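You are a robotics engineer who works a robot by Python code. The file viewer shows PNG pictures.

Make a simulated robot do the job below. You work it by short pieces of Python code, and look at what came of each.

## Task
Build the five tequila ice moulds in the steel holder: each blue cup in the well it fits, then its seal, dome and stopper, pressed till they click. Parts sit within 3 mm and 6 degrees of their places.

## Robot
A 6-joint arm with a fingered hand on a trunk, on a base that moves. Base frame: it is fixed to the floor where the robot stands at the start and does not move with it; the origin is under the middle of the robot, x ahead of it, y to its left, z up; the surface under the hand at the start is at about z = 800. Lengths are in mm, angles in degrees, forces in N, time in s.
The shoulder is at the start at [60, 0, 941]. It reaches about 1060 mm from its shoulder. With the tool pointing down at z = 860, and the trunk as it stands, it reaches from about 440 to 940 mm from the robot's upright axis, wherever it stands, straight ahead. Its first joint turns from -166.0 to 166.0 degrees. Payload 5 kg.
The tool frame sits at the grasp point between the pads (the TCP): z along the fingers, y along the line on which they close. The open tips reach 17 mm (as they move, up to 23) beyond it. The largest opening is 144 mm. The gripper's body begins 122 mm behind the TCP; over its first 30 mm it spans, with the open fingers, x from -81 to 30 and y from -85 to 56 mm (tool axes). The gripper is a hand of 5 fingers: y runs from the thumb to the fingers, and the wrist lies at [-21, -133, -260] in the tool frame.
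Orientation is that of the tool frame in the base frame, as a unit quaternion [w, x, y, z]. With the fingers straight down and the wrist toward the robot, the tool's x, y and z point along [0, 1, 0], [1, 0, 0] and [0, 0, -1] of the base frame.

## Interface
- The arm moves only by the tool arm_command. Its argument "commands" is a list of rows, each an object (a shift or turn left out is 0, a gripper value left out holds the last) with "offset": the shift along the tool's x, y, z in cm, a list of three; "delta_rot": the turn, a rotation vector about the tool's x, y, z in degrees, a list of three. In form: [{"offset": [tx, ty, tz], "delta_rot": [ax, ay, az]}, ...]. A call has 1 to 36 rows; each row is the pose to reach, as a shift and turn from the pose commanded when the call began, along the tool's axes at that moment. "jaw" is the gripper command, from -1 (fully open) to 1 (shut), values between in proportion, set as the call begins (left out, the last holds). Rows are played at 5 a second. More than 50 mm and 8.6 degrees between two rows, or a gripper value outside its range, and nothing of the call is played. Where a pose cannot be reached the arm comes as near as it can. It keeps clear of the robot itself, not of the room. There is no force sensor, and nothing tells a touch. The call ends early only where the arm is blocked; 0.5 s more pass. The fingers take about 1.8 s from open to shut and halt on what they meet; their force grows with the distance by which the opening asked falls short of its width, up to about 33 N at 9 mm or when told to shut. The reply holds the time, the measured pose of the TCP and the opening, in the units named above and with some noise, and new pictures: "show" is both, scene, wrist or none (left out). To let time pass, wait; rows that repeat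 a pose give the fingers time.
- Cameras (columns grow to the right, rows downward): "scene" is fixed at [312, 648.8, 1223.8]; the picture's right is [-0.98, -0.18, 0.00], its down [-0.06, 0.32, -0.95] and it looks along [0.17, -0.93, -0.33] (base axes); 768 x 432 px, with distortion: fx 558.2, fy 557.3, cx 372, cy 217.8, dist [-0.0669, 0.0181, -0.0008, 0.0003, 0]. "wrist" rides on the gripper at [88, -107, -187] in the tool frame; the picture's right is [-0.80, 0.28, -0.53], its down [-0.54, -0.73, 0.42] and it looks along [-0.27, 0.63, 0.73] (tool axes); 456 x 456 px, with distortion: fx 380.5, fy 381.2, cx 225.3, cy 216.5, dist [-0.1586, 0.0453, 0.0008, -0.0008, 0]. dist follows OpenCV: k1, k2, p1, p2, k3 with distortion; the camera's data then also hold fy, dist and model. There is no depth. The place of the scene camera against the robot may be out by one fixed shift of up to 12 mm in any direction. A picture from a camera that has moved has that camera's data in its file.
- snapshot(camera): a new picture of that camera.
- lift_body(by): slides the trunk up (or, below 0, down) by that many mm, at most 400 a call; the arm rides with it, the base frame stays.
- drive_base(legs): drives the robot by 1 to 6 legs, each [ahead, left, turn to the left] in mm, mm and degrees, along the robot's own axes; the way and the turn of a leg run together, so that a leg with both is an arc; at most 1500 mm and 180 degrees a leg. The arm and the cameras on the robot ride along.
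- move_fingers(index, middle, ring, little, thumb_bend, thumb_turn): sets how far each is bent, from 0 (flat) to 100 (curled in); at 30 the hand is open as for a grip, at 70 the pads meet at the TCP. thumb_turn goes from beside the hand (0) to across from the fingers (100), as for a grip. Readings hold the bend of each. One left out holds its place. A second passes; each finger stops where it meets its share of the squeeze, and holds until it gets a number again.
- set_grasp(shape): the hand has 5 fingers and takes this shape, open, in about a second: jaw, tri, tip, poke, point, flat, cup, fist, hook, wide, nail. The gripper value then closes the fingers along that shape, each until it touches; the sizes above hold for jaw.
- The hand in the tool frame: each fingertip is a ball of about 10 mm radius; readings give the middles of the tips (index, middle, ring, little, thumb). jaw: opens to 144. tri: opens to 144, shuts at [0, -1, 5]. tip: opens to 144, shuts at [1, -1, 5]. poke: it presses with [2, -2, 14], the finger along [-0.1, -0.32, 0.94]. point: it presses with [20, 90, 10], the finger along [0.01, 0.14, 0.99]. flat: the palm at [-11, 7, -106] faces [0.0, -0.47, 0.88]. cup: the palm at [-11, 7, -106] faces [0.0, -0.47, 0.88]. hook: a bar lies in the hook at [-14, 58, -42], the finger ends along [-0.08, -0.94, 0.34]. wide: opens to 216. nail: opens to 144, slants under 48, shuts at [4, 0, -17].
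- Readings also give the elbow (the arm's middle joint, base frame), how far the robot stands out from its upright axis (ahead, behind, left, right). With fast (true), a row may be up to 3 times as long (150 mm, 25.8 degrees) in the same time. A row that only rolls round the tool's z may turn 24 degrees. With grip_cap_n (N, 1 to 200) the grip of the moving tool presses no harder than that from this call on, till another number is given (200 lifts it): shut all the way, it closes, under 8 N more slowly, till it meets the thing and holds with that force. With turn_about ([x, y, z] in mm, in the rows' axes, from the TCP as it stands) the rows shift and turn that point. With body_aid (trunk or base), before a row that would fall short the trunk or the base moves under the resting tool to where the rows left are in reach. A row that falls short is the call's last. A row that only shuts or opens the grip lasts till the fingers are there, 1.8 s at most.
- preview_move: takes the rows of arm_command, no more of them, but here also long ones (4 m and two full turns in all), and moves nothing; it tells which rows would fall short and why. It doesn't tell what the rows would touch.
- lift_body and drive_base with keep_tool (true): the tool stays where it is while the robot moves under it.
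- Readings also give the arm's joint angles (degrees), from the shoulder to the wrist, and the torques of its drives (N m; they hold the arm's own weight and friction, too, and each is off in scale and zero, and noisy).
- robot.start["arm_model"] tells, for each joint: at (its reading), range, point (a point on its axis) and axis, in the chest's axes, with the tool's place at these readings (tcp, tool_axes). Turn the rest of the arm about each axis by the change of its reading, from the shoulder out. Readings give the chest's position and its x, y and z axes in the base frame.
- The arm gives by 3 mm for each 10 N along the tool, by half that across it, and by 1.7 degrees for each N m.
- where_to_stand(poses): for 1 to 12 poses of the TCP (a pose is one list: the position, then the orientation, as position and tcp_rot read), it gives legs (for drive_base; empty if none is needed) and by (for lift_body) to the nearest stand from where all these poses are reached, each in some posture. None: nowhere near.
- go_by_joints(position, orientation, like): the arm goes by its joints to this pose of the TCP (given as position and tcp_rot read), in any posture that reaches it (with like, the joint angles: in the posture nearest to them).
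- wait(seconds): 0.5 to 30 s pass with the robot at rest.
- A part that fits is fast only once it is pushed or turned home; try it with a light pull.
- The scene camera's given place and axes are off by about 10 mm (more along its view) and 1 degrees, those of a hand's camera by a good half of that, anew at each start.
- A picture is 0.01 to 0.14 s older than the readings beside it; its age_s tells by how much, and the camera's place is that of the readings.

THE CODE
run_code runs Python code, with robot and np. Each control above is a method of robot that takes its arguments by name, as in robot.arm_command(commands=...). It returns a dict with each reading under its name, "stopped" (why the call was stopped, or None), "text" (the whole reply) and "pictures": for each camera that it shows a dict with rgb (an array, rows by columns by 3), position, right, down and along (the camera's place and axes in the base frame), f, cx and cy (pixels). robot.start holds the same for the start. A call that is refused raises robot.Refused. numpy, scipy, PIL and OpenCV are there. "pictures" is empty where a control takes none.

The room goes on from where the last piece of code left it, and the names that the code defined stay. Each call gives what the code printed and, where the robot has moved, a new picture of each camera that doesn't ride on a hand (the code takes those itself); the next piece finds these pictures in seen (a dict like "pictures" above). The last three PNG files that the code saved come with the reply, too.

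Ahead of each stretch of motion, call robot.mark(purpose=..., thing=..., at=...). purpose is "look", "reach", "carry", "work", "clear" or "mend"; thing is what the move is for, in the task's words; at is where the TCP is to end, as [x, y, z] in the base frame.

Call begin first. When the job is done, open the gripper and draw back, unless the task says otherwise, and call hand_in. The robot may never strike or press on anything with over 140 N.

Request:
begin()

```text
The code runs in /workdir/runs/start0.
time_s: 0.0
position: [543.0, -80.0, 1022.0]
tcp_rot: [0.0, 0.708, 0.707, 0.001]
width: 143.5
shape: jaw
bend: [30.0, 30.0, 30.0, 30.0, 30.0, 97.0]
fingertips: [[8.7, 81.3, 5.2], [-16.4, 82.6, 6.0], [-38.5, 82.7, 0.5], [-60.9, 80.5, -25.9], [0.0, -83.1, 3.2]]
joint angles: [16.1, -14.3, 0.0, 111.2, -1.9, 55.9, -36.6]
joint torques: [-0.25, -15.95, 0.63, -18.31, 0.73, -1.95, 0.17]
elbow: [15.0, 14.3, 1293.2]
trunk travel left (down, up): [-350.0, 240.0]
robot x, y, heading: [-1.3, 1.6, 0.1]
stands out: [650.0, 319.0, 319.0, 319.0]
chest position: [0.3, 0.4, 940.7]
chest axes: [[1.0, 0.0, -0.0004], [0.0, 1.0, -0.0002], [0.0004, 0.0002, 1.0]]
at 0 s; pictures: scene
```

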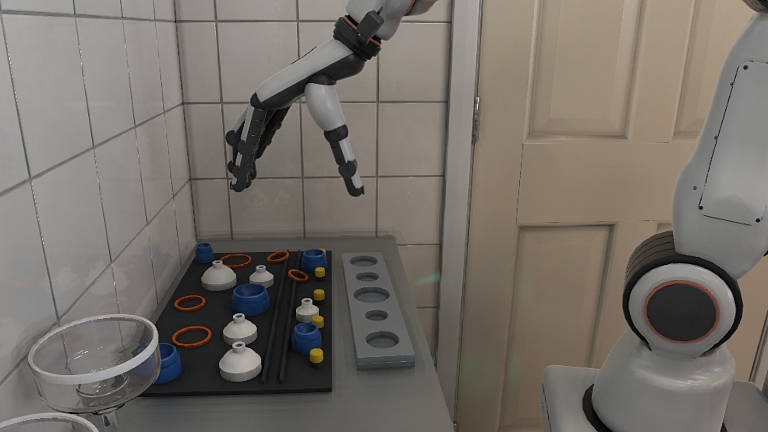

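```python
from PIL import Image
import cv2, json
print(robot.start.keys())
print(robot.start['arm_model'])
s=robot.snapshot(camera='scene'); w=robot.snapshot(camera='wrist')
print(s['text']); print(w['text'])
print({k:v for k,v in s['pictures']['scene'].items() if k!='rgb'})
print({k:v for k,v in w['pictures']['wrist'].items() if k!='rgb'})
S0=s['pictures']['scene']; W0=w['pictures']['wrist']
Image.fromarray(S0['rgb'][220:432,110:450]).resize((1360,848),Image.LANCZOS).save('a.png')
Image.fromarray(W0['rgb']).resize((912,912),Image.LANCZOS).save('b.png')
```

```text
dict_keys(['stopped', 'text', 'time_s', 'position', 'tcp_rot', 'width', 'shape', 'bend', 'fingertips', 'joint angles', 'joint torques', 'elbow', 'trunk travel left (down, up)', 'robot x, y, heading', 'stands out', 'chest position', 'chest axes', 'pictures', 'arm_model'])
{'at': [16.11, -14.26, 0.0, 111.16, -1.95, 55.95, -36.6], 'range': [[-164.0, 164.0], [-84.0, 118.0], [0.0, 0.0], [2.0, 147.0], [-164.0, 164.0], [-164.0, 164.0], [-172.0, 172.0]], 'point': [[59.7, -0.2, -171.4], [59.6, -0.2, 0.3], [34.4, 7.0, 103.1], [12.2, 13.4, 352.7], [141.9, -24.1, 375.8], [408.0, -100.9, 342.4], [450.1, -101.0, 286.5]], 'axis': [[0.0004, 0.0002, -1.0], [0.2775, 0.9607, 0.0003], [0.0, 0.0, 0.0], [0.2775, 0.9607, 0.0003], [0.9538, -0.2754, -0.1198], [0.7138, 0.6947, -0.0889], [0.6019, -0.0007, -0.7986]], 'slides': [False, False, False, False, False, False, False], 'tcp': [541.4, -79.8, 82.2], 'tool_axes': [[0.0007, 1.0, -0.0003], [1.0, -0.0007, 0.0001], [0.0001, -0.0003, -1.0]]}
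taken
taken
{'position': array([ 312. ,  648.8, 1223.8]), 'right': array([-0.9829, -0.1839,  0.    ]), 'down': array([-0.06  ,  0.3205, -0.9453]), 'along': array([ 0.1738, -0.9292, -0.3261]), 'f': 558.2, 'cx': 372.0, 'cy': 217.8, 'fy': 557.3, 'dist': array([-0.0669,  0.0181, -0.0008,  0.0003,  0.    ]), 'model': 'radial', 'age_s': 0.121}
{'position': array([ 435.5,    8.2, 1209.6]), 'right': array([ 0.2841, -0.7963,  0.534 ]), 'down': array([-0.725 , -0.5429, -0.4239]), 'along': array([ 0.6275, -0.2667, -0.7316]), 'f': 380.5, 'cx': 225.3, 'cy': 216.5, 'fy': 381.2, 'dist': array([-0.1586,  0.0453,  0.0008, -0.0008,  0.    ]), 'model': 'radial', 'age_s': 0.114}
at 0 s; pictures: a.png, b.png
```

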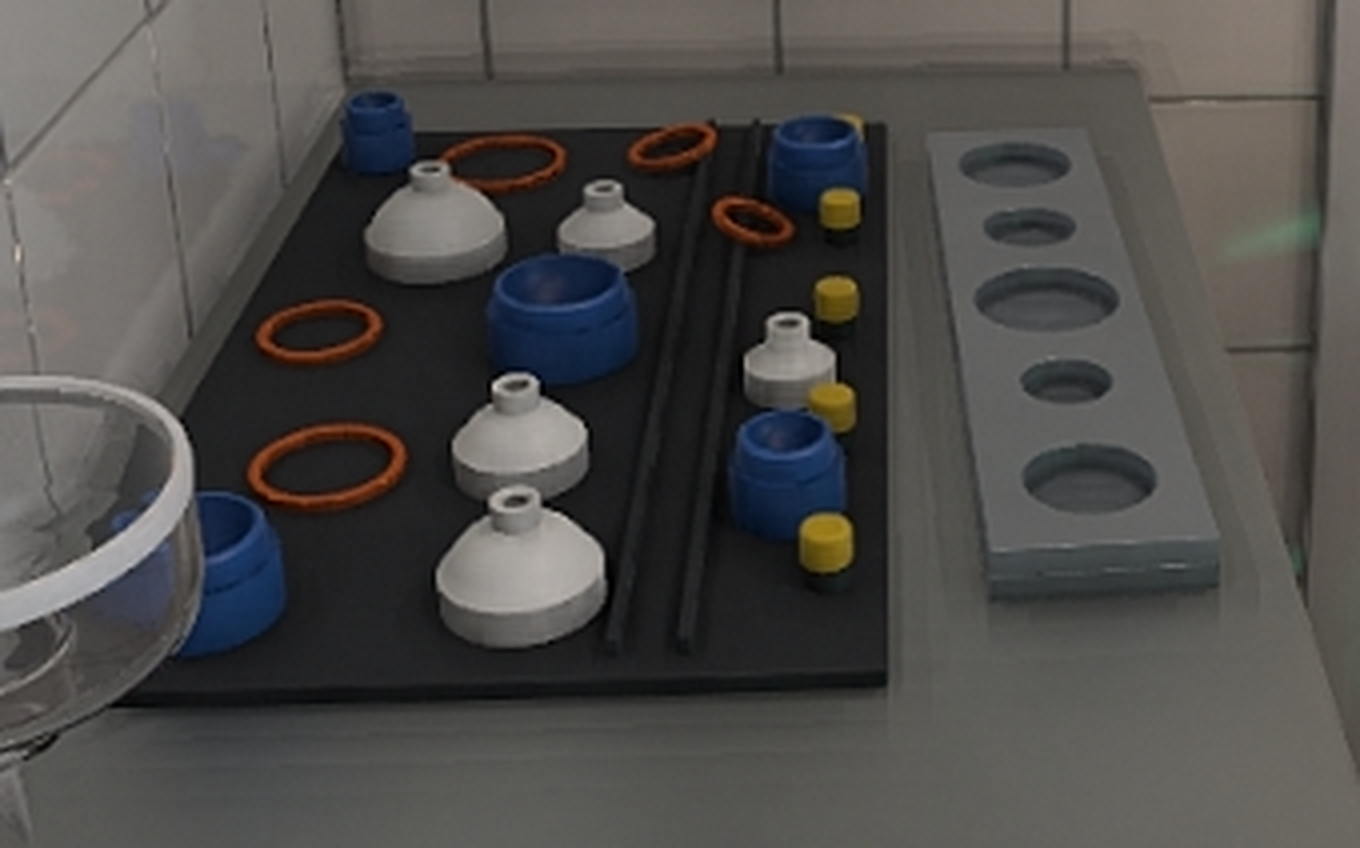

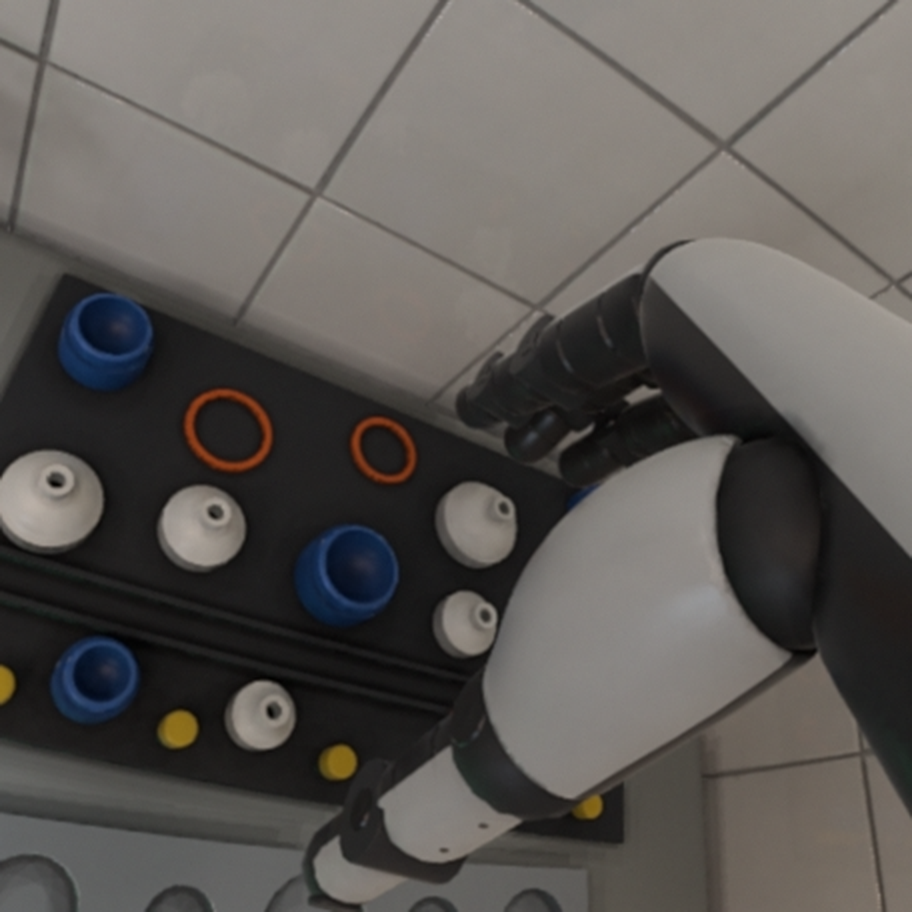

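```python
lib = r'''
import numpy as np, cv2
from PIL import Image, ImageDraw
from scipy.spatial.transform import Rotation as Rot
from scipy.optimize import least_squares
def K_of(c): return np.array([[c['f'],0,c['cx']],[0,c['fy'],c['cy']],[0,0,1.]])
def Rc(c):
    M=np.array([c['right'],c['down'],c['along']],float)
    u,_,vt=np.linalg.svd(M); return u@vt
def proj(c,P):
    P=np.atleast_2d(np.asarray(P,float))
    q=(P-c['position'])@Rc(c).T
    x=q[:,0]/q[:,2]; y=q[:,1]/q[:,2]
    k1,k2,p1,p2,k3=c['dist']; r2=x*x+y*y
    d=1+k1*r2+k2*r2*r2+k3*r2**3
    xd=x*d+2*p1*x*y+p2*(r2+2*x*x); yd=y*d+p1*(r2+2*y*y)+2*p2*x*y
    return np.c_[c['f']*xd+c['cx'],c['fy']*yd+c['cy']]
def rays(c,uv):
    uv=np.atleast_2d(np.asarray(uv,float))
    n=cv2.undistortPointsIter(uv.reshape(-1,1,2),K_of(c),np.array(c['dist'],float),None,None,(3,50,1e-9)).reshape(-1,2)
    d=np.c_[n,np.ones(len(n))]@Rc(c)
    return d/np.linalg.norm(d,axis=1)[:,None]
def onz(c,uv,z):
    d=rays(c,uv); t=(z-c['position'][2])/d[:,2]
    return c['position']+d*t[:,None]
def tri(cs,uvs):
    A=np.zeros((3,3));b=np.zeros(3)
    for c,uv in zip(cs,uvs):
        d=rays(c,uv)[0]; M=np.eye(3)-np.outer(d,d); A+=M; b+=M@c['position']
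    p=np.linalg.solve(A,b)
    return p,[float(np.linalg.norm(proj(c,p)[0]-uv)) for c,uv in zip(cs,uvs)]
def q2R(q): return Rot.from_quat([q[1],q[2],q[3],q[0]]).as_matrix()
def R2q(R):
    x,y,z,w=Rot.from_matrix(R).as_quat(); return [w,x,y,z]
def crop(img,box,s,name=None,grid=0,gamma=1.0):
    x0,y0,x1,y1=box
    a=np.asarray(img,np.float32)
    M=np.array([[s,0,-(x0-0.5)*s-0.5],[0,s,-(y0-0.5)*s-0.5]],float)
    o=cv2.warpAffine(a,M,(int((x1-x0)*s),int((y1-y0)*s)),flags=cv2.INTER_CUBIC)
    o=255*(np.clip(o,0,255)/255)**gamma
    im=Image.fromarray(o.astype(np.uint8))
    if grid:
        d=ImageDraw.Draw(im)
        for x in range((x0//grid+1)*grid,x1,grid):
            X=(x-x0+0.5)*s; d.line([X,0,X,8],fill=(255,255,0)); d.text((X+2,8),str(x),fill=(255,255,0))
        for y in range((y0//grid+1)*grid,y1,grid):
            Y=(y-y0+0.5)*s; d.line([0,Y,8,Y],fill=(255,255,0)); d.text((10,Y-5),str(y),fill=(255,255,0))
    if name: im.save(name)
    return im
def circ(c,r,z=None,n=72):
    t=np.linspace(0,2*np.pi,n,endpoint=False)
    return np.c_[c[0]+r*np.cos(t),c[1]+r*np.sin(t),np.full(n,c[2] if z is None else z)]
'''
open('lib.py','w').write(lib); exec(lib)
def snap(cam,n=6):
    L=[robot.snapshot(camera=cam)['pictures'][cam] for _ in range(n)]
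    c=dict(L[-1]); c['rgb']=np.mean([l['rgb'].astype(np.float32) for l in L],0)
    for k in ['position','right','down','along']: c[k]=np.mean([l[k] for l in L],0)
    c['spread']=np.std([l['position'] for l in L],0)
    return c
S0=snap('scene',12); W0=snap('wrist',12)
print(W0['spread'],W0['position'])
crop(S0['rgb'],(180,235,340,335),8,'a.png',10,0.7)
crop(S0['rgb'],(130,300,340,405),6,'b.png',10,0.7)
crop(S0['rgb'],(330,240,430,380),8,'c.png',10,0.8)
print(robot.snapshot(camera='wrist').keys())
```

```text
[0.00000000e+00 1.77635684e-15 2.27373675e-13] [ 435.5    8.2 1209.6]
dict_keys(['stopped', 'text', 'taken', 'pictures'])
at 0 s; pictures: a.png, b.png, c.png
```

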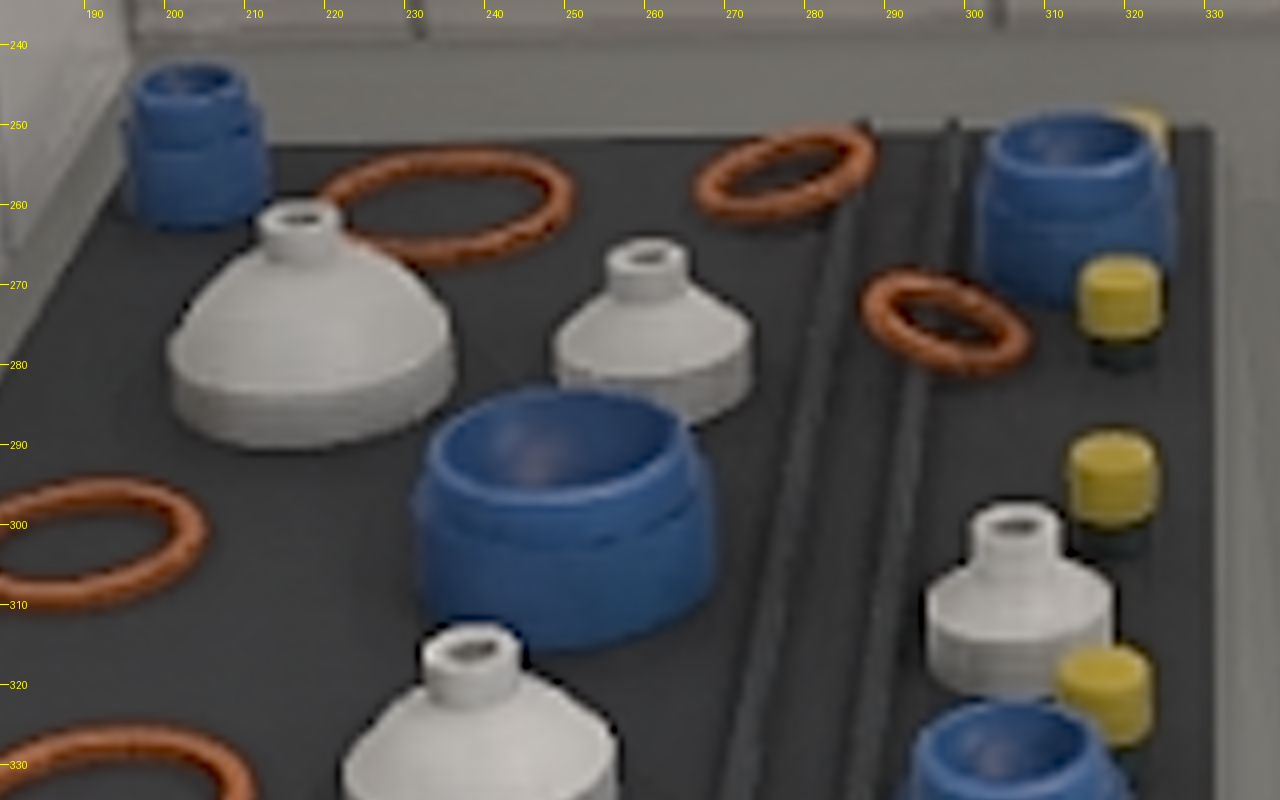

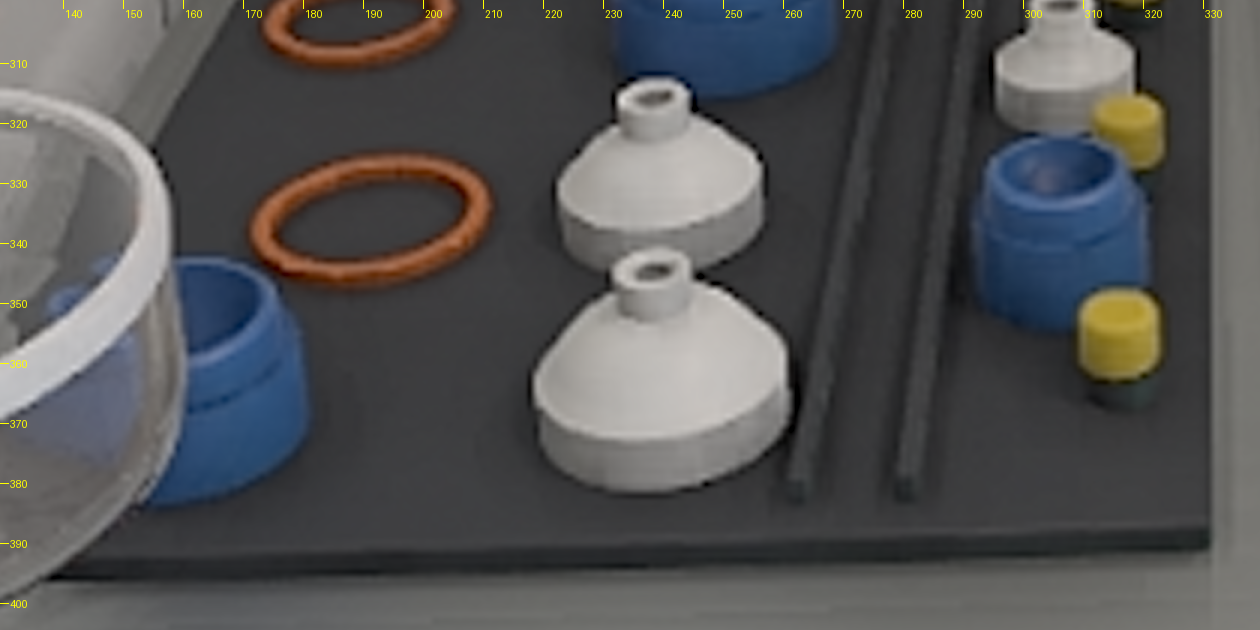

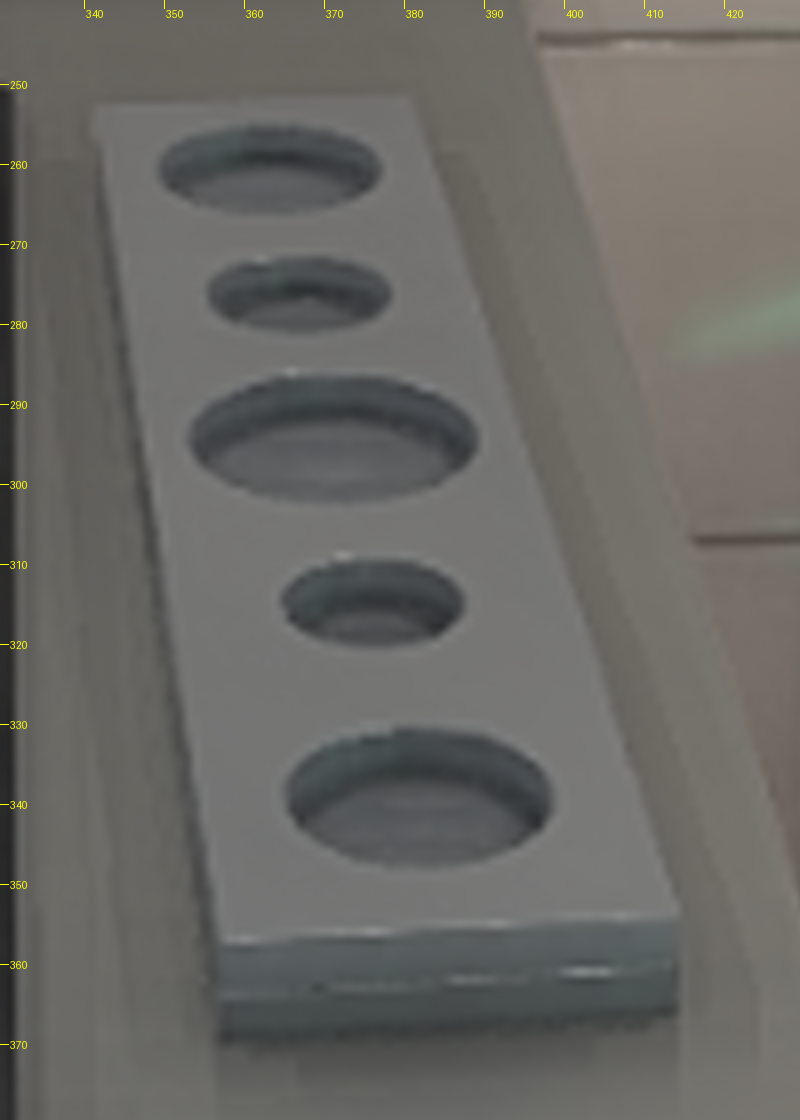

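```python
crop(W0['rgb'],(0,125,170,300),6,'a.png',10,0.7)
crop(W0['rgb'],(130,190,320,350),6,'b.png',10,0.7)
crop(W0['rgb'],(0,300,330,456),4,'c.png',10,0.7)
```

```text
at 0 s; pictures: a.png, b.png, c.png
```

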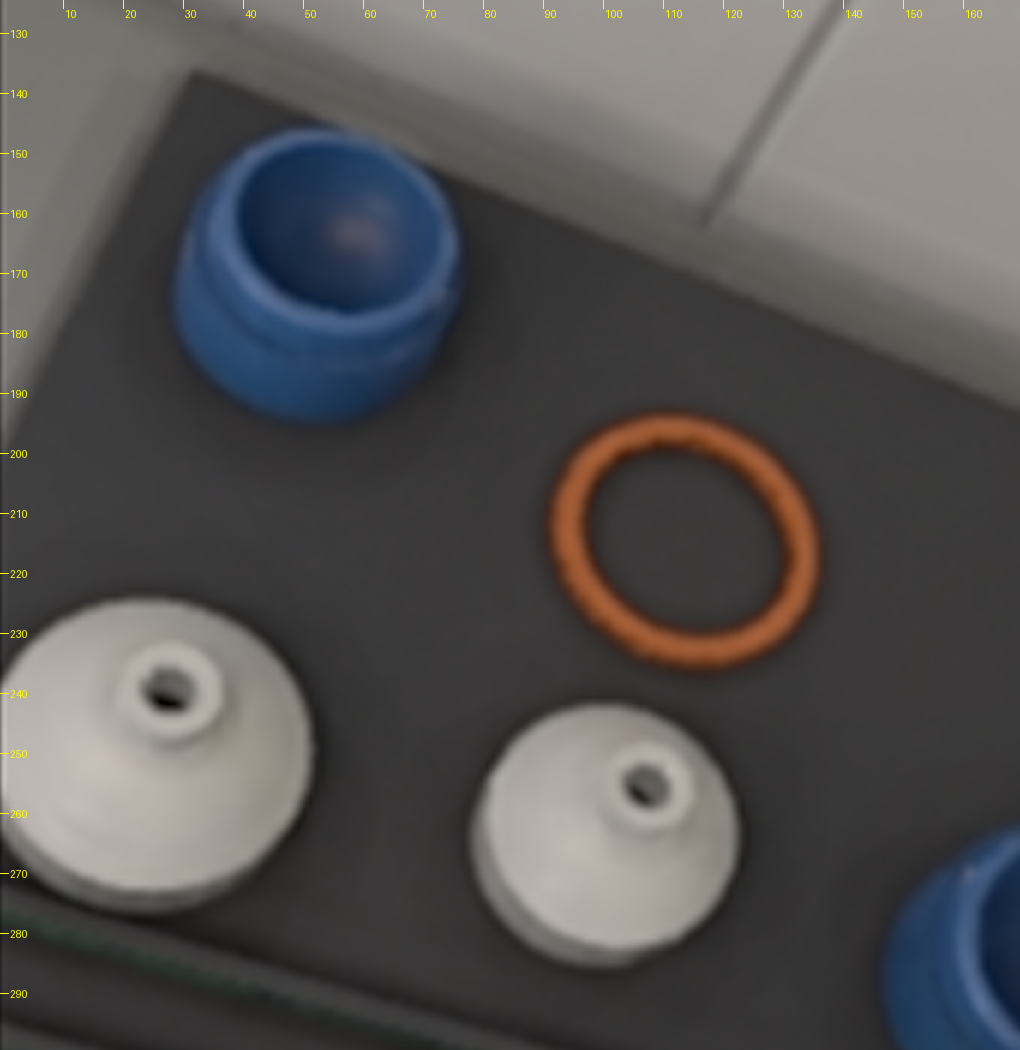

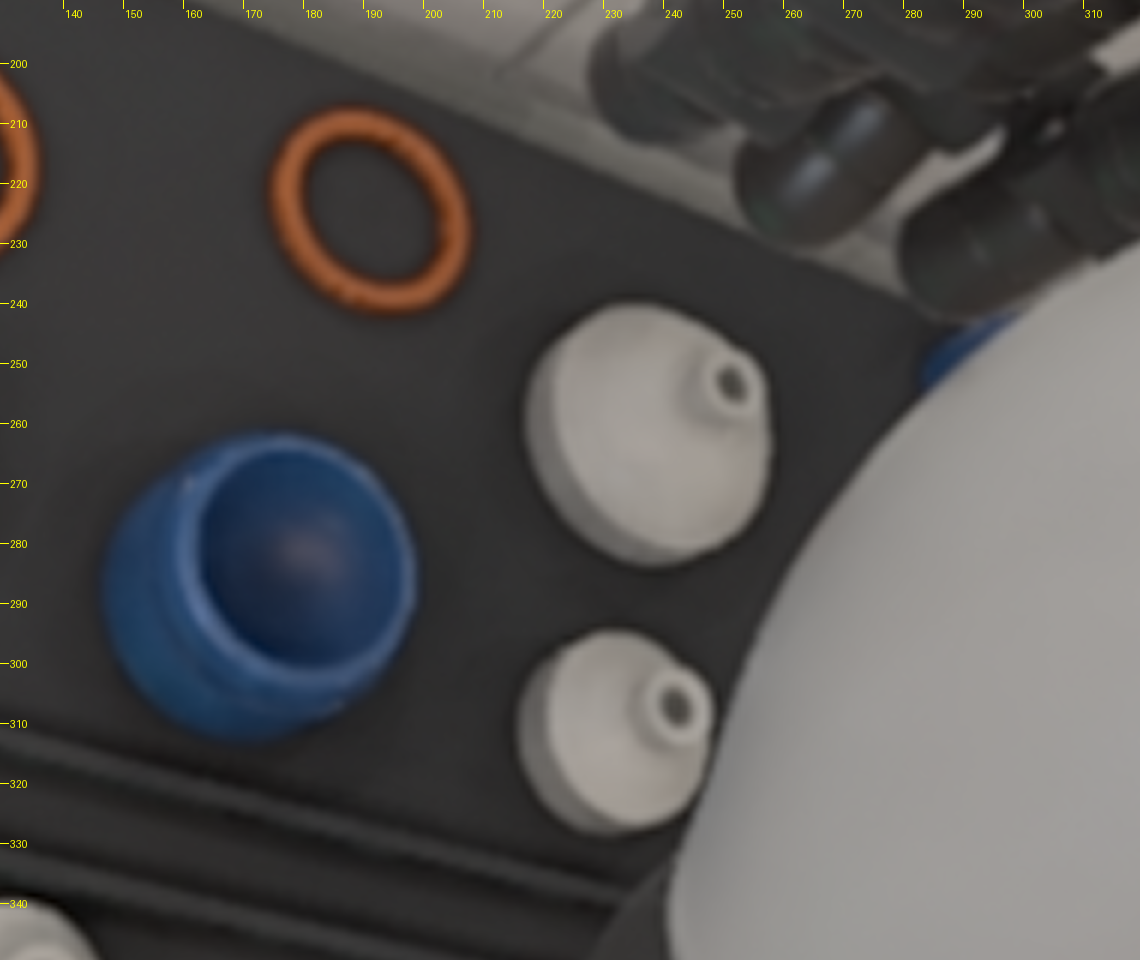

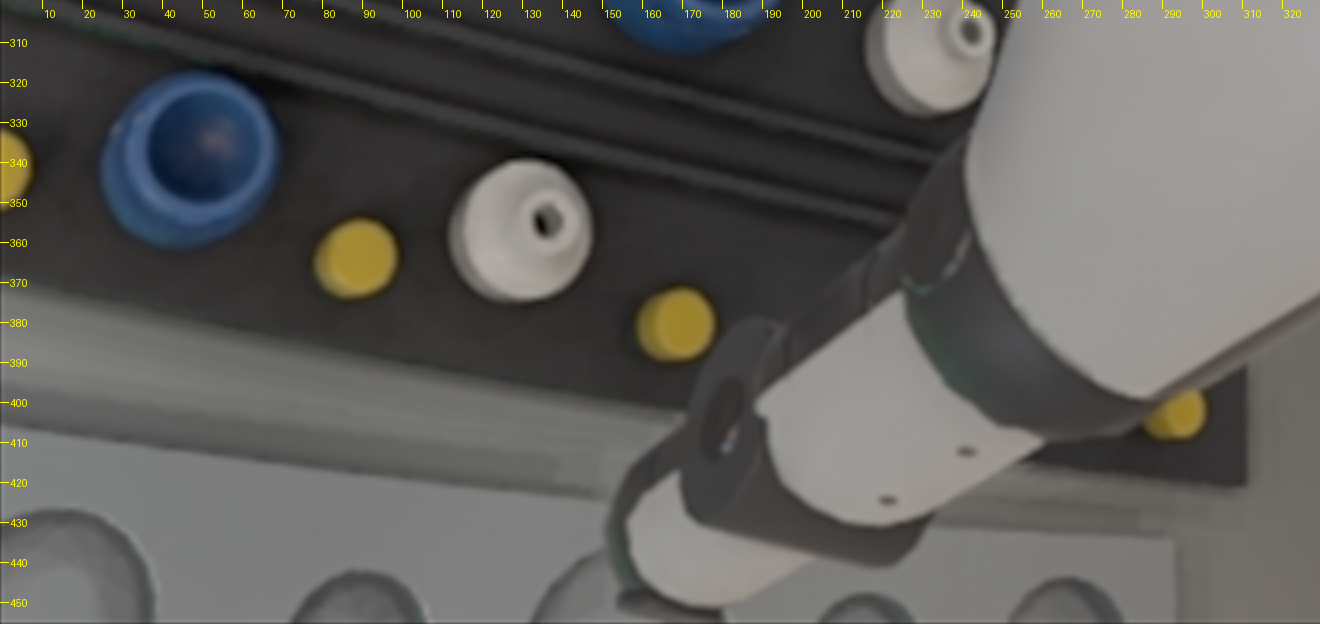

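```python
M={'Da':((238.5,344.5),(27.7,239.5)),'Db':((238.5,315.7),(107.2,255.7)),'Dc':((217,261.8),(251.3,253.3)),'Dd':((260.4,266.6),(242.2,307.3)),'De':((306.5,300.2),(136.2,354.8)),
'Sa':((191.3,336),(113.7,214.7)),'Sb':((189.5,302.2),(191.4,224.5)),'Cbig':((249.3,290.2),(179,282.5)),'Csm':((305.7,328.3),(49.5,336)),
'P2':((317.7,318.3),(90,363.5)),'P3':((318.7,291),(170.3,380.3)),'matc':((331,250.5),(311,421)),'holdc':((341,252.5),(293,434))}
for k,(a,b) in M.items():
    p,e=tri([S0,W0],[a,b]); print(k,p.round(1),np.round(e,1))
for k,uv in {'w1':(381.8,339.2),'w2':(376,314.8),'w3':(371.2,294.2),'w4':(366.8,276.2),'w5':(363.2,260.6),'h1':(356.8,357.3),'h2':(414.3,353.7),'h3':(381,251.3),'h4':(341,252.5)}.items():
    print(k,onz(S0,uv,820).round(1))
# wall base
print(onz(W0,[(117,162),(212,202),(5,115)],800))
print(onz(S0,[(196,239),(395,237),(440,390)],800))
```

```text
Da [596.9  57.1 826.7] [3.6 4.7]
Db [630.1 -20.6 823.5] [3.6 4.7]
Dc [ 741.6 -186.3  828. ] [3.2 4.1]
Dd [ 666.1 -200.5  819.8] [3.2 4.3]
De [550.9 -97.8 818.5] [2.9 4.5]
Sa [700.1  -3.9 790.3] [3.9 4.5]
Sb [ 754.9 -102.   790. ] [3.4 4. ]
Cbig [ 650.2 -109.7  819.4] [3.2 4.4]
Csm [526.1 -11.4 820.9] [3.  4.6]
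P2 [523.  -59.9 810.7] [2.7 4.1]
P3 [ 545.1 -146.1  811.5] [2.8 4.3]
matc [ 582.6 -371.5  789.3] [2.6 4. ]
holdc [ 552.  -332.2  803.7] [2.6 4.2]
w1 [[420.7  -4.8 820. ]]
w2 [[440.5 -70.4 820. ]]
w3 [[ 459.9 -135.   820. ]]
w4 [[ 479.8 -200.   820. ]]
w5 [[ 499.1 -264.3  820. ]]
h1 [[444.9  44.7 820. ]]
h2 [[373.   22.8 820. ]]
h3 [[ 474.8 -313.8  820. ]]
h4 [[ 547.7 -294.1  820. ]]
[[ 758.82333629   29.29832642  800.        ]
 [ 795.45251488 -113.54581045  800.        ]
 [ 722.14669678  173.48824334  800.        ]]
[[ 877.58888278 -355.20509158  800.        ]
 [ 467.08632237 -445.05086891  800.        ]
 [ 335.56646403   66.95952949  800.        ]]
at 0 s; pictures: none, as the robot has not moved
```

```python
st=robot.start
R0=q2R(st['tcp_rot']); p0=np.array(st['position'])
tips=np.array(st['fingertips'])@R0.T+p0
def overlay(c,box,s,curves=(),pts=(),name=None,gamma=0.7,grid=10,col=(0,255,0)):
    im=crop(c['rgb'],box,s,None,grid,gamma); d=ImageDraw.Draw(im)
    f=lambda uv:[((u-box[0]+0.5)*s,(v-box[1]+0.5)*s) for u,v in uv]
    for cv in curves:
        for x,y in f(cv): d.ellipse([x-0.8,y-0.8,x+0.8,y+0.8],fill=col)
    for x,y in f(pts): d.line([x-4,y,x+4,y],fill=(255,0,0)); d.line([x,y-4,x,y+4],fill=(255,0,0))
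    if name: im.save(name)
    return im
def ballsil(c,p,r,n=40):
    v=p-c['position']; D=np.linalg.norm(v); v/=D
    a=np.cross(v,[0,0,1.]); a/=np.linalg.norm(a); b=np.cross(v,a)
    t=np.linspace(0,2*np.pi,n,endpoint=False); rr=r*np.sqrt(1-r*r/D/D)
    return proj(c,p-v*r*r/D+rr*(np.outer(np.cos(t),a)+np.outer(np.sin(t),b)))
overlay(S0,(210,0,420,210),5,[ballsil(S0,t,10) for t in tips],proj(S0,tips),'a.png')
overlay(W0,(130,130,350,456),3,[ballsil(W0,t,10) for t in tips],proj(W0,tips),'b.png')
crop(S0['rgb'],(0,0,768,432),2,'c.png',50,0.7)
```

```text
at 0 s; pictures: a.png, b.png, c.png
```

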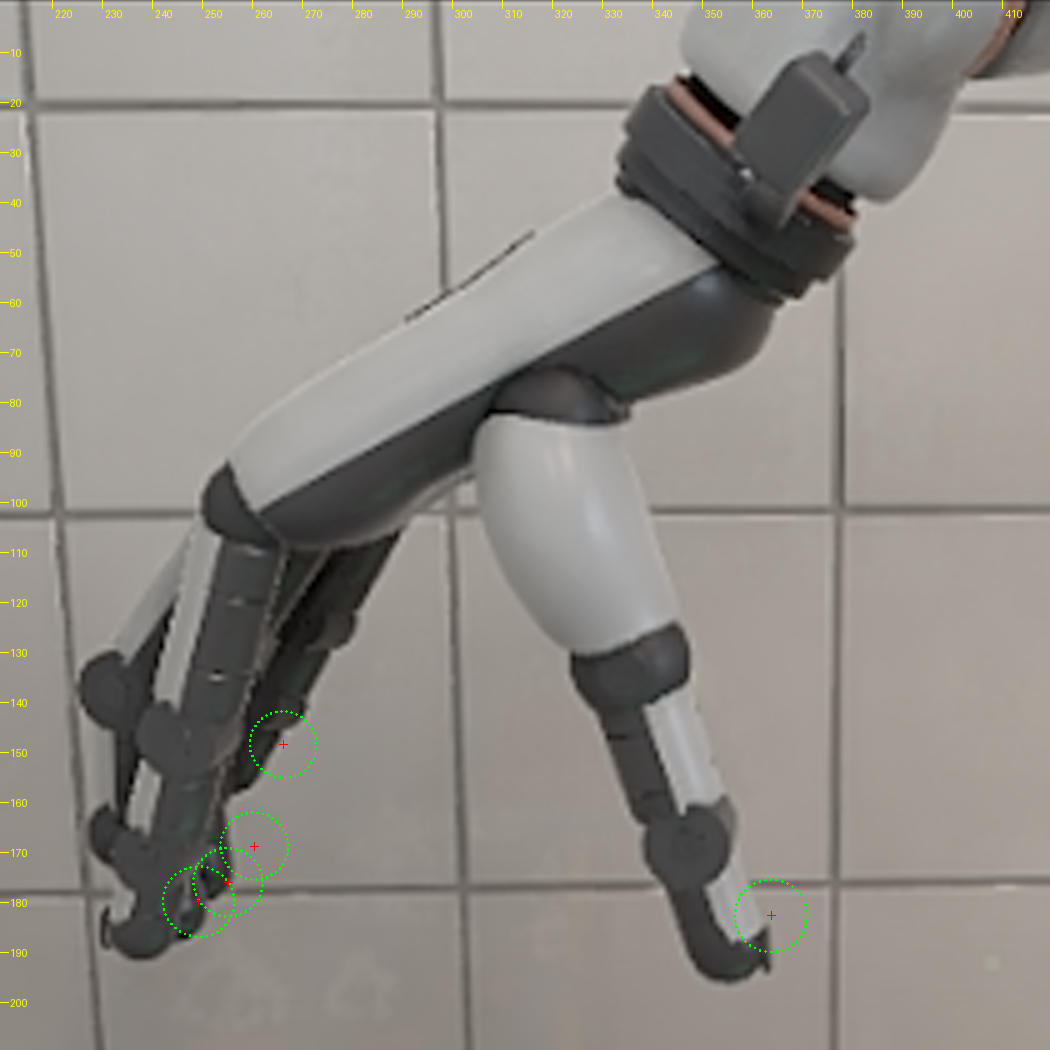

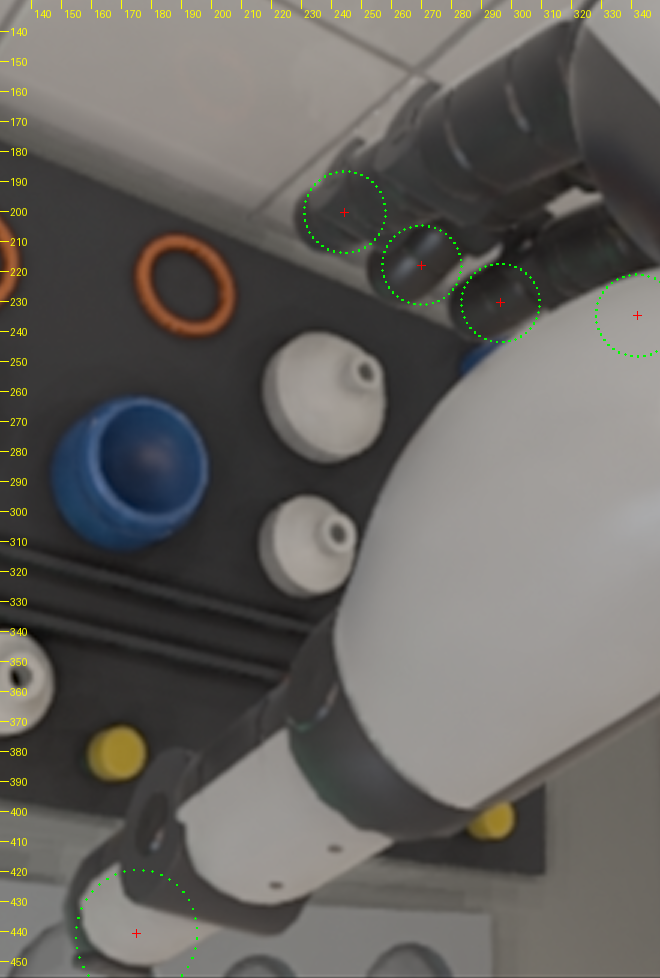

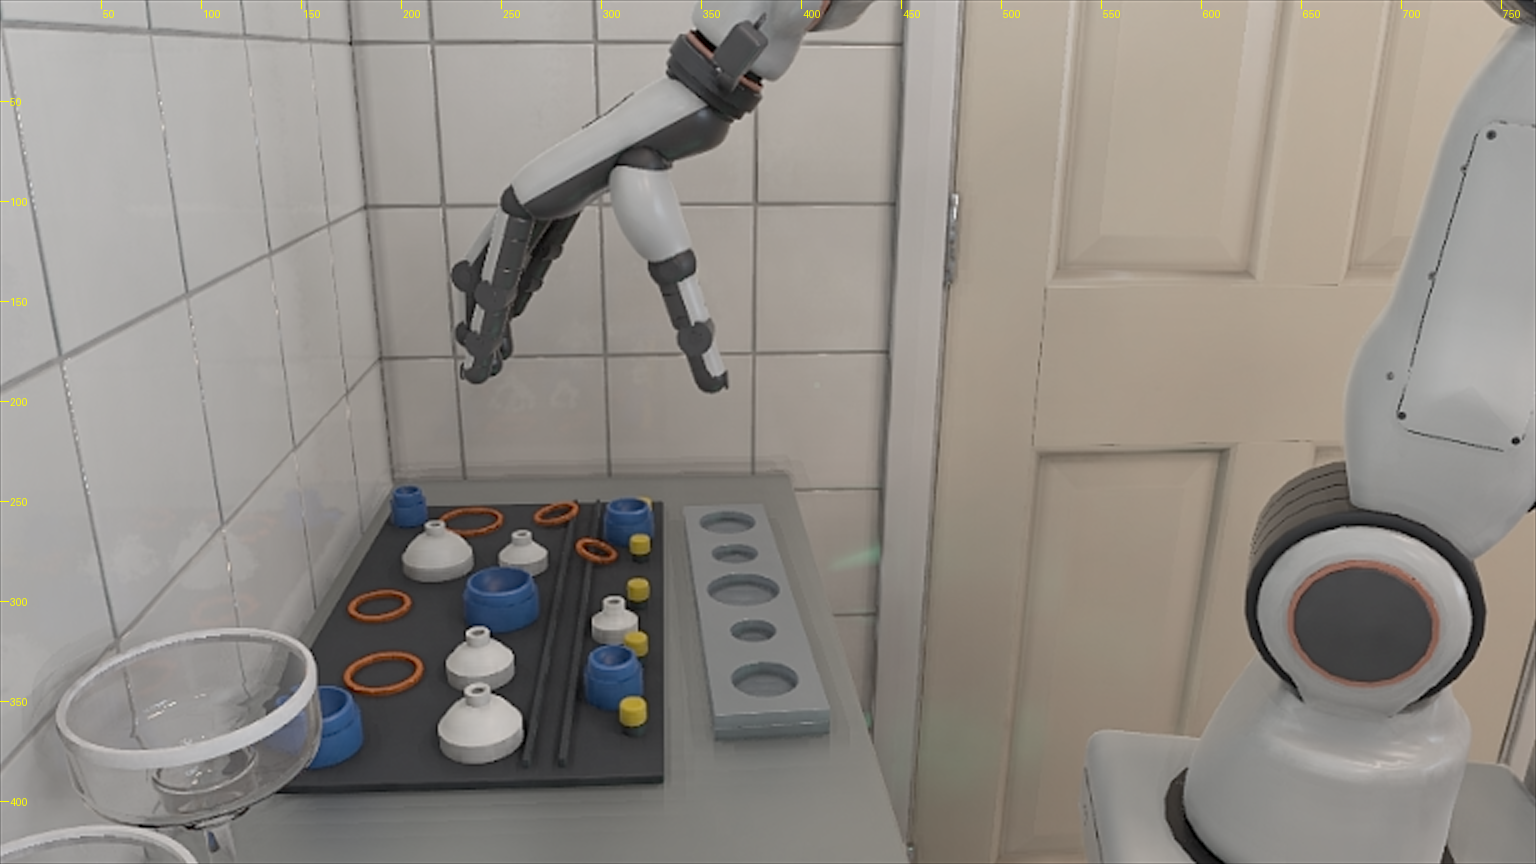

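```python
lib2=r'''
from scipy.ndimage import map_coordinates, gaussian_filter1d
def samp(img,pts):
    pts=np.asarray(pts); 
    if img.ndim==2: return map_coordinates(img,[pts[...,1],pts[...,0]],order=1,mode='nearest')
    return np.stack([map_coordinates(img[...,k],[pts[...,1],pts[...,0]],order=1,mode='nearest') for k in range(3)],-1)
def ridge(c,a,b,w=3.5,n=30,mode='dark'):
    g=c['rgb'].mean(2); a=np.array(a,float); b=np.array(b,float)
    d=rays(c,[a,b]); t=np.linspace(0,1,n)[:,None]
    P=proj(c,c['position']+1000*(d[0]*(1-t)+d[1]*t))
    e=(b-a)/np.linalg.norm(b-a); nn=np.array([-e[1],e[0]]); s=np.arange(-w,w+.01,0.1); out=[]
    for p in P:
        pr=np.mean([samp(g,p+e*k+np.outer(s,nn)) for k in (-1,0,1)],0); pr=gaussian_filter1d(pr,5,mode='nearest')
        if mode=='edge': pr=-np.abs(np.gradient(pr))
        i=np.argmin(pr)
        if 3<i<len(s)-4: out.append(p+nn*s[i])
    out=np.array(out); keep=np.ones(len(out),bool); D=rays(c,out)
    for it in range(5):
        nrm=np.linalg.svd(D[keep])[2][-1]; r=D@nrm*c['f']; keep=np.abs(r)<max(0.3,2*np.std(r[keep]))
    return out[keep],float(np.std(r[keep]))
'''
exec(lib2); open('lib.py','a').write(lib2)
LS=[('z',(215,5),(231,232)),('z',(297.5,25),(298.5,48)),('z',(300,110),(305,232)),('z',(377.7,60),(376.3,230)),('z',(74,5),(113,290)),('z',(118,5),(151,280)),('z',(144,5),(175,260)),('z',(2,25),(55,305)),
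('u',(180,21),(330,20.6)),('u',(400,21.5),(446,21.7)),('u',(352,101.7),(445,101.6)),('u',(262,177.5),(440,176)),('u',(192,178.5),(228,178)),
('v',(5,13.5),(170,21)),('v',(5,192),(178,105.5)),('v',(65,313),(186,182))]
LW=[('z',(158,96),(220,3)),('z',(120,158),(155,101)),('z',(6,110),(21,35)),('v',(28,34),(262,150)),('v',(265,2),(450,140)),('z',(272,148),(440,6)),('z',(215,200),(262,156))]
lines=[]
for c,nm,L in ((S0,'S',LS),(W0,'W',LW)):
    for k,a,b in L:
        try:
            p,e=ridge(c,a,b); lines.append((nm,k,p)); print(nm,k,len(p),round(e,2))
        except Exception as ex: print('fail',a,ex)
overlay(S0,(0,0,460,330),3,[p for n,k,p in lines if n=='S'],(),'a.png',grid=50)
overlay(W0,(0,0,456,250),3,[p for n,k,p in lines if n=='W'],(),'b.png',grid=50)
def rotcam(c,rv,dp=(0,0,0)):
    o=dict(c); R=Rot.from_rotvec(np.radians(rv)).as_matrix()
    M=Rc(c)@R.T; o['right'],o['down'],o['along']=M; o['position']=c['position']+np.array(dp); return o
for c,nm in ((S0,'S'),(W0,'W')):
    def res(x):
        cc=rotcam(c,[x[0],x[1],0]); a=np.radians(x[2]); D={'z':np.array([0,0,1.]),'u':np.array([np.cos(a),np.sin(a),0]),'v':np.array([-np.sin(a),np.cos(a),0])}; r=[]
        for n,k,p in lines:
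            if n!=nm: continue
            d=rays(cc,p); m=np.cross(d.mean(0),D[k]); m/=np.linalg.norm(m); r.append(d@m*c['f'])
        return np.concatenate(r)
    f=least_squares(res,[0,0,17],loss='soft_l1',f_scale=0.3); print(nm,f.x,np.std(f.fun))
```

```text
S z 24 0.07
S z 30 0.05
S z 30 0.07
S z 29 0.11
S z 24 0.12
S z 18 0.12
S z 14 1.23
S z 30 0.1
S u 30 0.07
S u 29 0.06
S u 29 0.08
S u 27 0.07
S u 29 0.06
S v 23 0.13
S v 28 0.11
S v 27 0.12
W z 27 0.09
W z 30 0.08
W z 30 0.06
W v 26 0.15
W v 29 0.09
W z 24 0.13
W z 27 0.13
S [-0.46003761  0.26666065 14.65069728] 0.35981811753527226
W [-0.29421419  0.07435787 14.42265773] 0.11168322249751284
at 0 s; pictures: a.png, b.png
```

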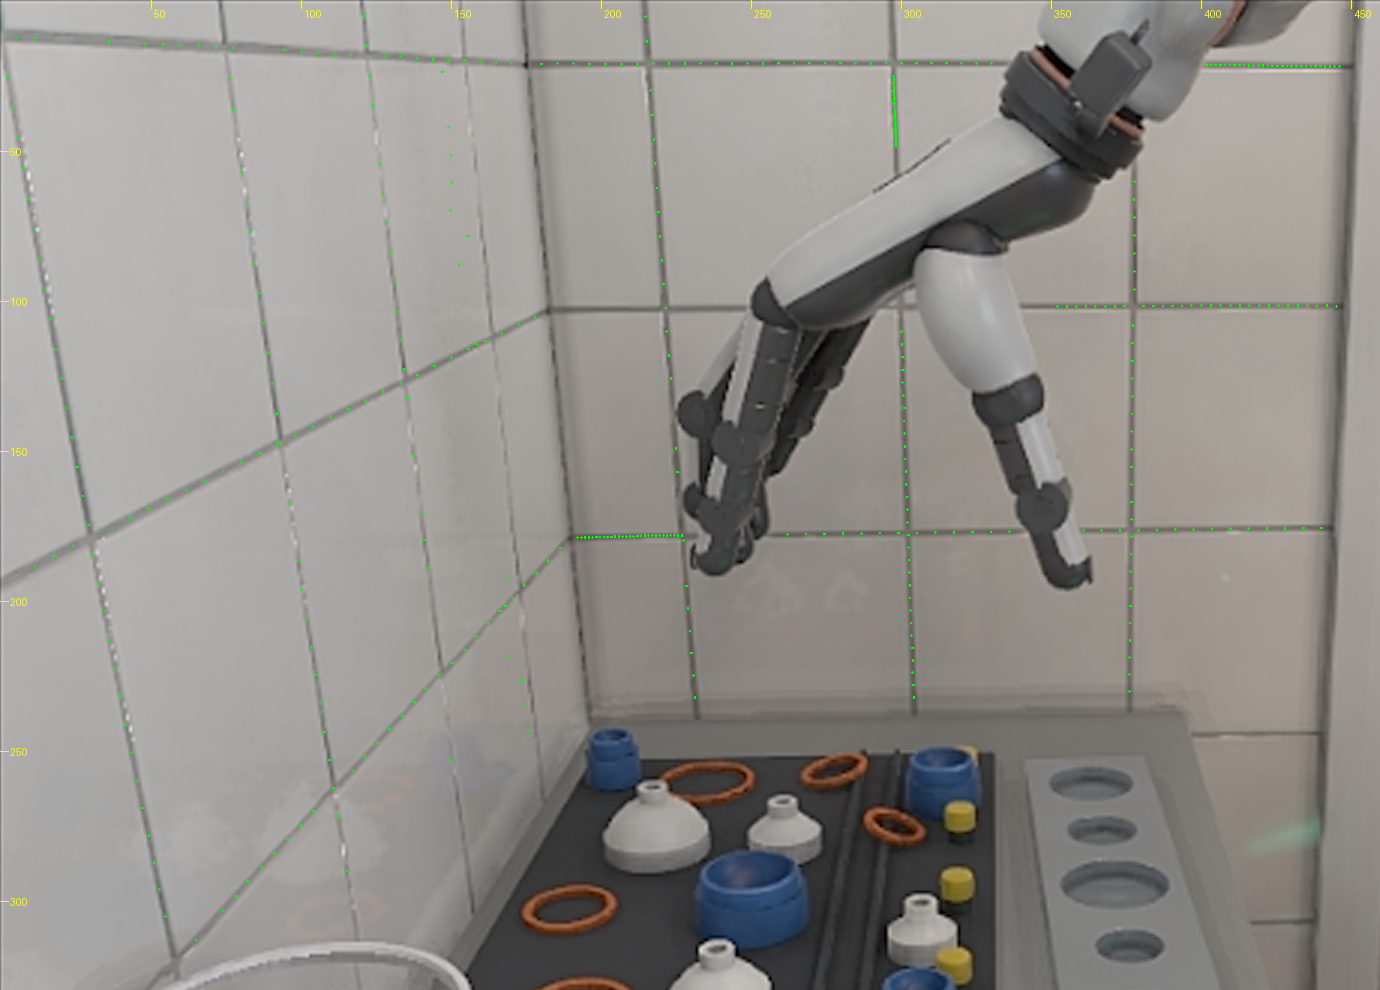

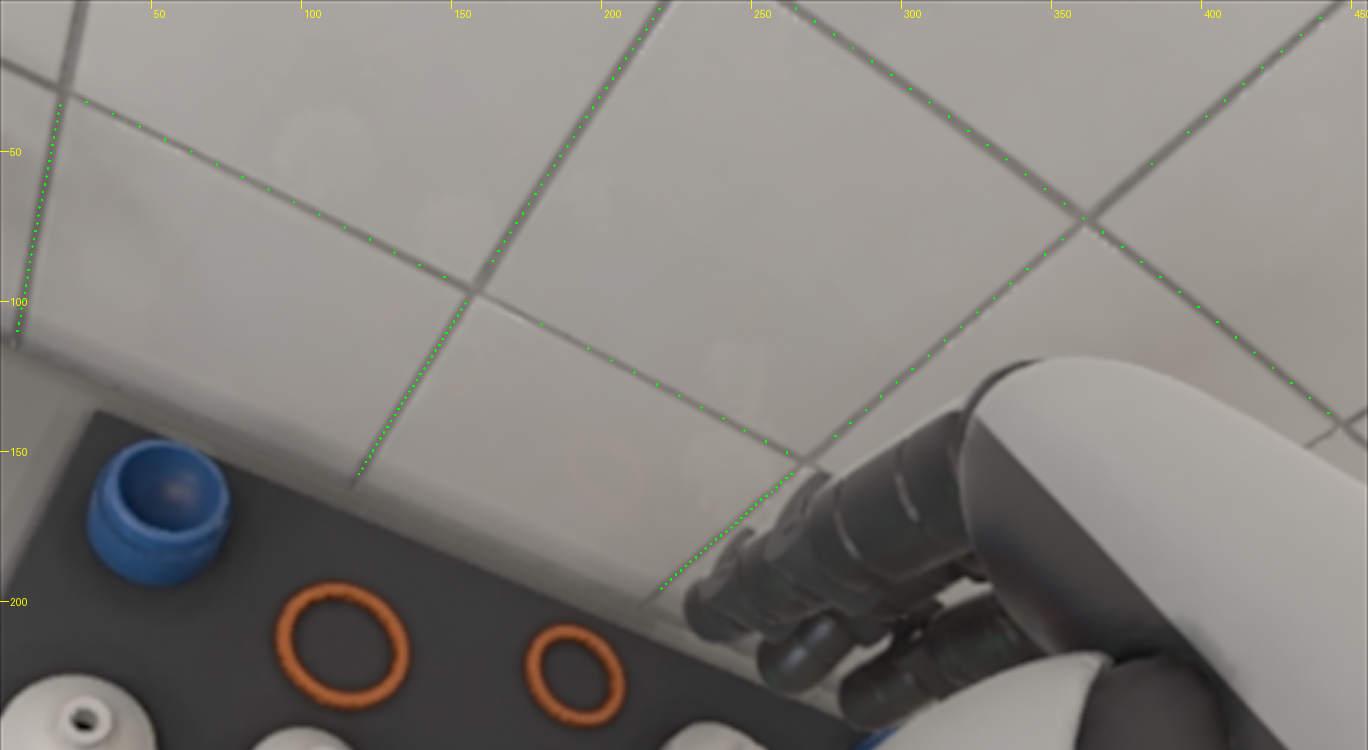

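```python
lines=[l for i,l in enumerate(lines) if i!=6]
keys=list(M)
P0=np.array([tri([S0,W0],M[k])[0] for k in keys])
def res(x):
    cs=rotcam(S0,x[0:3],x[3:6]); cw=rotcam(W0,x[6:9],x[9:12]); a=np.radians(x[12]); P=x[13:].reshape(-1,3)
    D={'z':np.array([0,0,1.]),'u':np.array([np.cos(a),np.sin(a),0]),'v':np.array([-np.sin(a),np.cos(a),0])}; r=[]
    for n,k,p in lines:
        cc=cs if n=='S' else cw
        d=rays(cc,p); m=np.cross(d.mean(0),D[k]); m/=np.linalg.norm(m); r.append(d@m*cc['f']/0.5)
    r.append((proj(cs,P)-np.array([M[k][0] for k in keys])).ravel()/0.4)
    r.append((proj(cw,P)-np.array([M[k][1] for k in keys])).ravel()/0.5)
    r.append((proj(cs,tips[[0,4]])-[(238.3,185),(355.8,188.7)]).ravel()/1.0)
    r.append((proj(cw,tips[[0,1,2]])-[(241,201),(265,218),(292.5,230)]).ravel()/1.2)
    r+= [x[0:3]/0.7,x[3:6]/10,x[6:9]/0.4,x[9:12]/4]
    return np.concatenate(r)
f=least_squares(res,np.r_[np.zeros(12),14.5,P0.ravel()]); x=f.x
print(x[:13].round(2)); sd=np.sqrt(np.diag(np.linalg.inv(f.jac.T@f.jac))); print(sd[:16].round(2))
CS=rotcam(S0,x[0:3],x[3:6]); CW=rotcam(W0,x[6:9],x[9:12])
for k in keys:
    p,e=tri([CS,CW],M[k]); print(k,p.round(1),np.round(e,1))
print(proj(CS,tips[[0,4]]),proj(CW,tips))
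print(onz(CW,[(117,162),(212,202),(5,115)],800))
```

```text
[ -0.47   0.29  -0.37  -0.36 -21.75  -4.04  -0.27  -0.    -0.07  -3.97
   1.51   6.69  14.31]
[0.04 0.04 0.3  4.15 5.57 1.68 0.06 0.15 0.3  1.55 1.43 1.51 0.31 1.31
 1.24 2.18]
Da [583.9  54.3 843.3] [0. 0.]
Db [615.7 -21.  840.6] [0.1 0.2]
Dc [ 721.7 -180.5  846.8] [0.1 0.1]
Dd [ 649.9 -195.3  837.9] [0.1 0.2]
De [539.5 -96.3 834.9] [0. 0.]
Sa [682.6  -5.1 809.1] [0.3 0.4]
Sb [734.6 -99.6 809.8] [0.1 0.1]
Cbig [ 634.8 -107.4  837.1] [0. 0.]
Csm [515.7 -12.1 837. ] [0.1 0.2]
P2 [512.6 -59.5 827.1] [0.3 0.5]
P3 [ 533.8 -143.6  828.1] [0.1 0.1]
matc [ 569.7 -364.1  807.1] [0. 0.]
holdc [ 540.4 -326.3  820.3] [0.1 0.1]
[[238.10637528 184.48144031]
 [355.77299217 187.95021906]] [[240.82877551 200.9483274 ]
 [265.77750514 218.18225582]
 [291.36006332 230.45667727]
 [335.51305296 234.68609374]
 [172.77868889 432.53866092]]
[[ 760.09604868   28.75133067  800.        ]
 [ 797.73209622 -116.65045363  800.        ]
 [ 722.53336937  175.0357382   800.        ]]
at 0 s; pictures: none, as the robot has not moved
```

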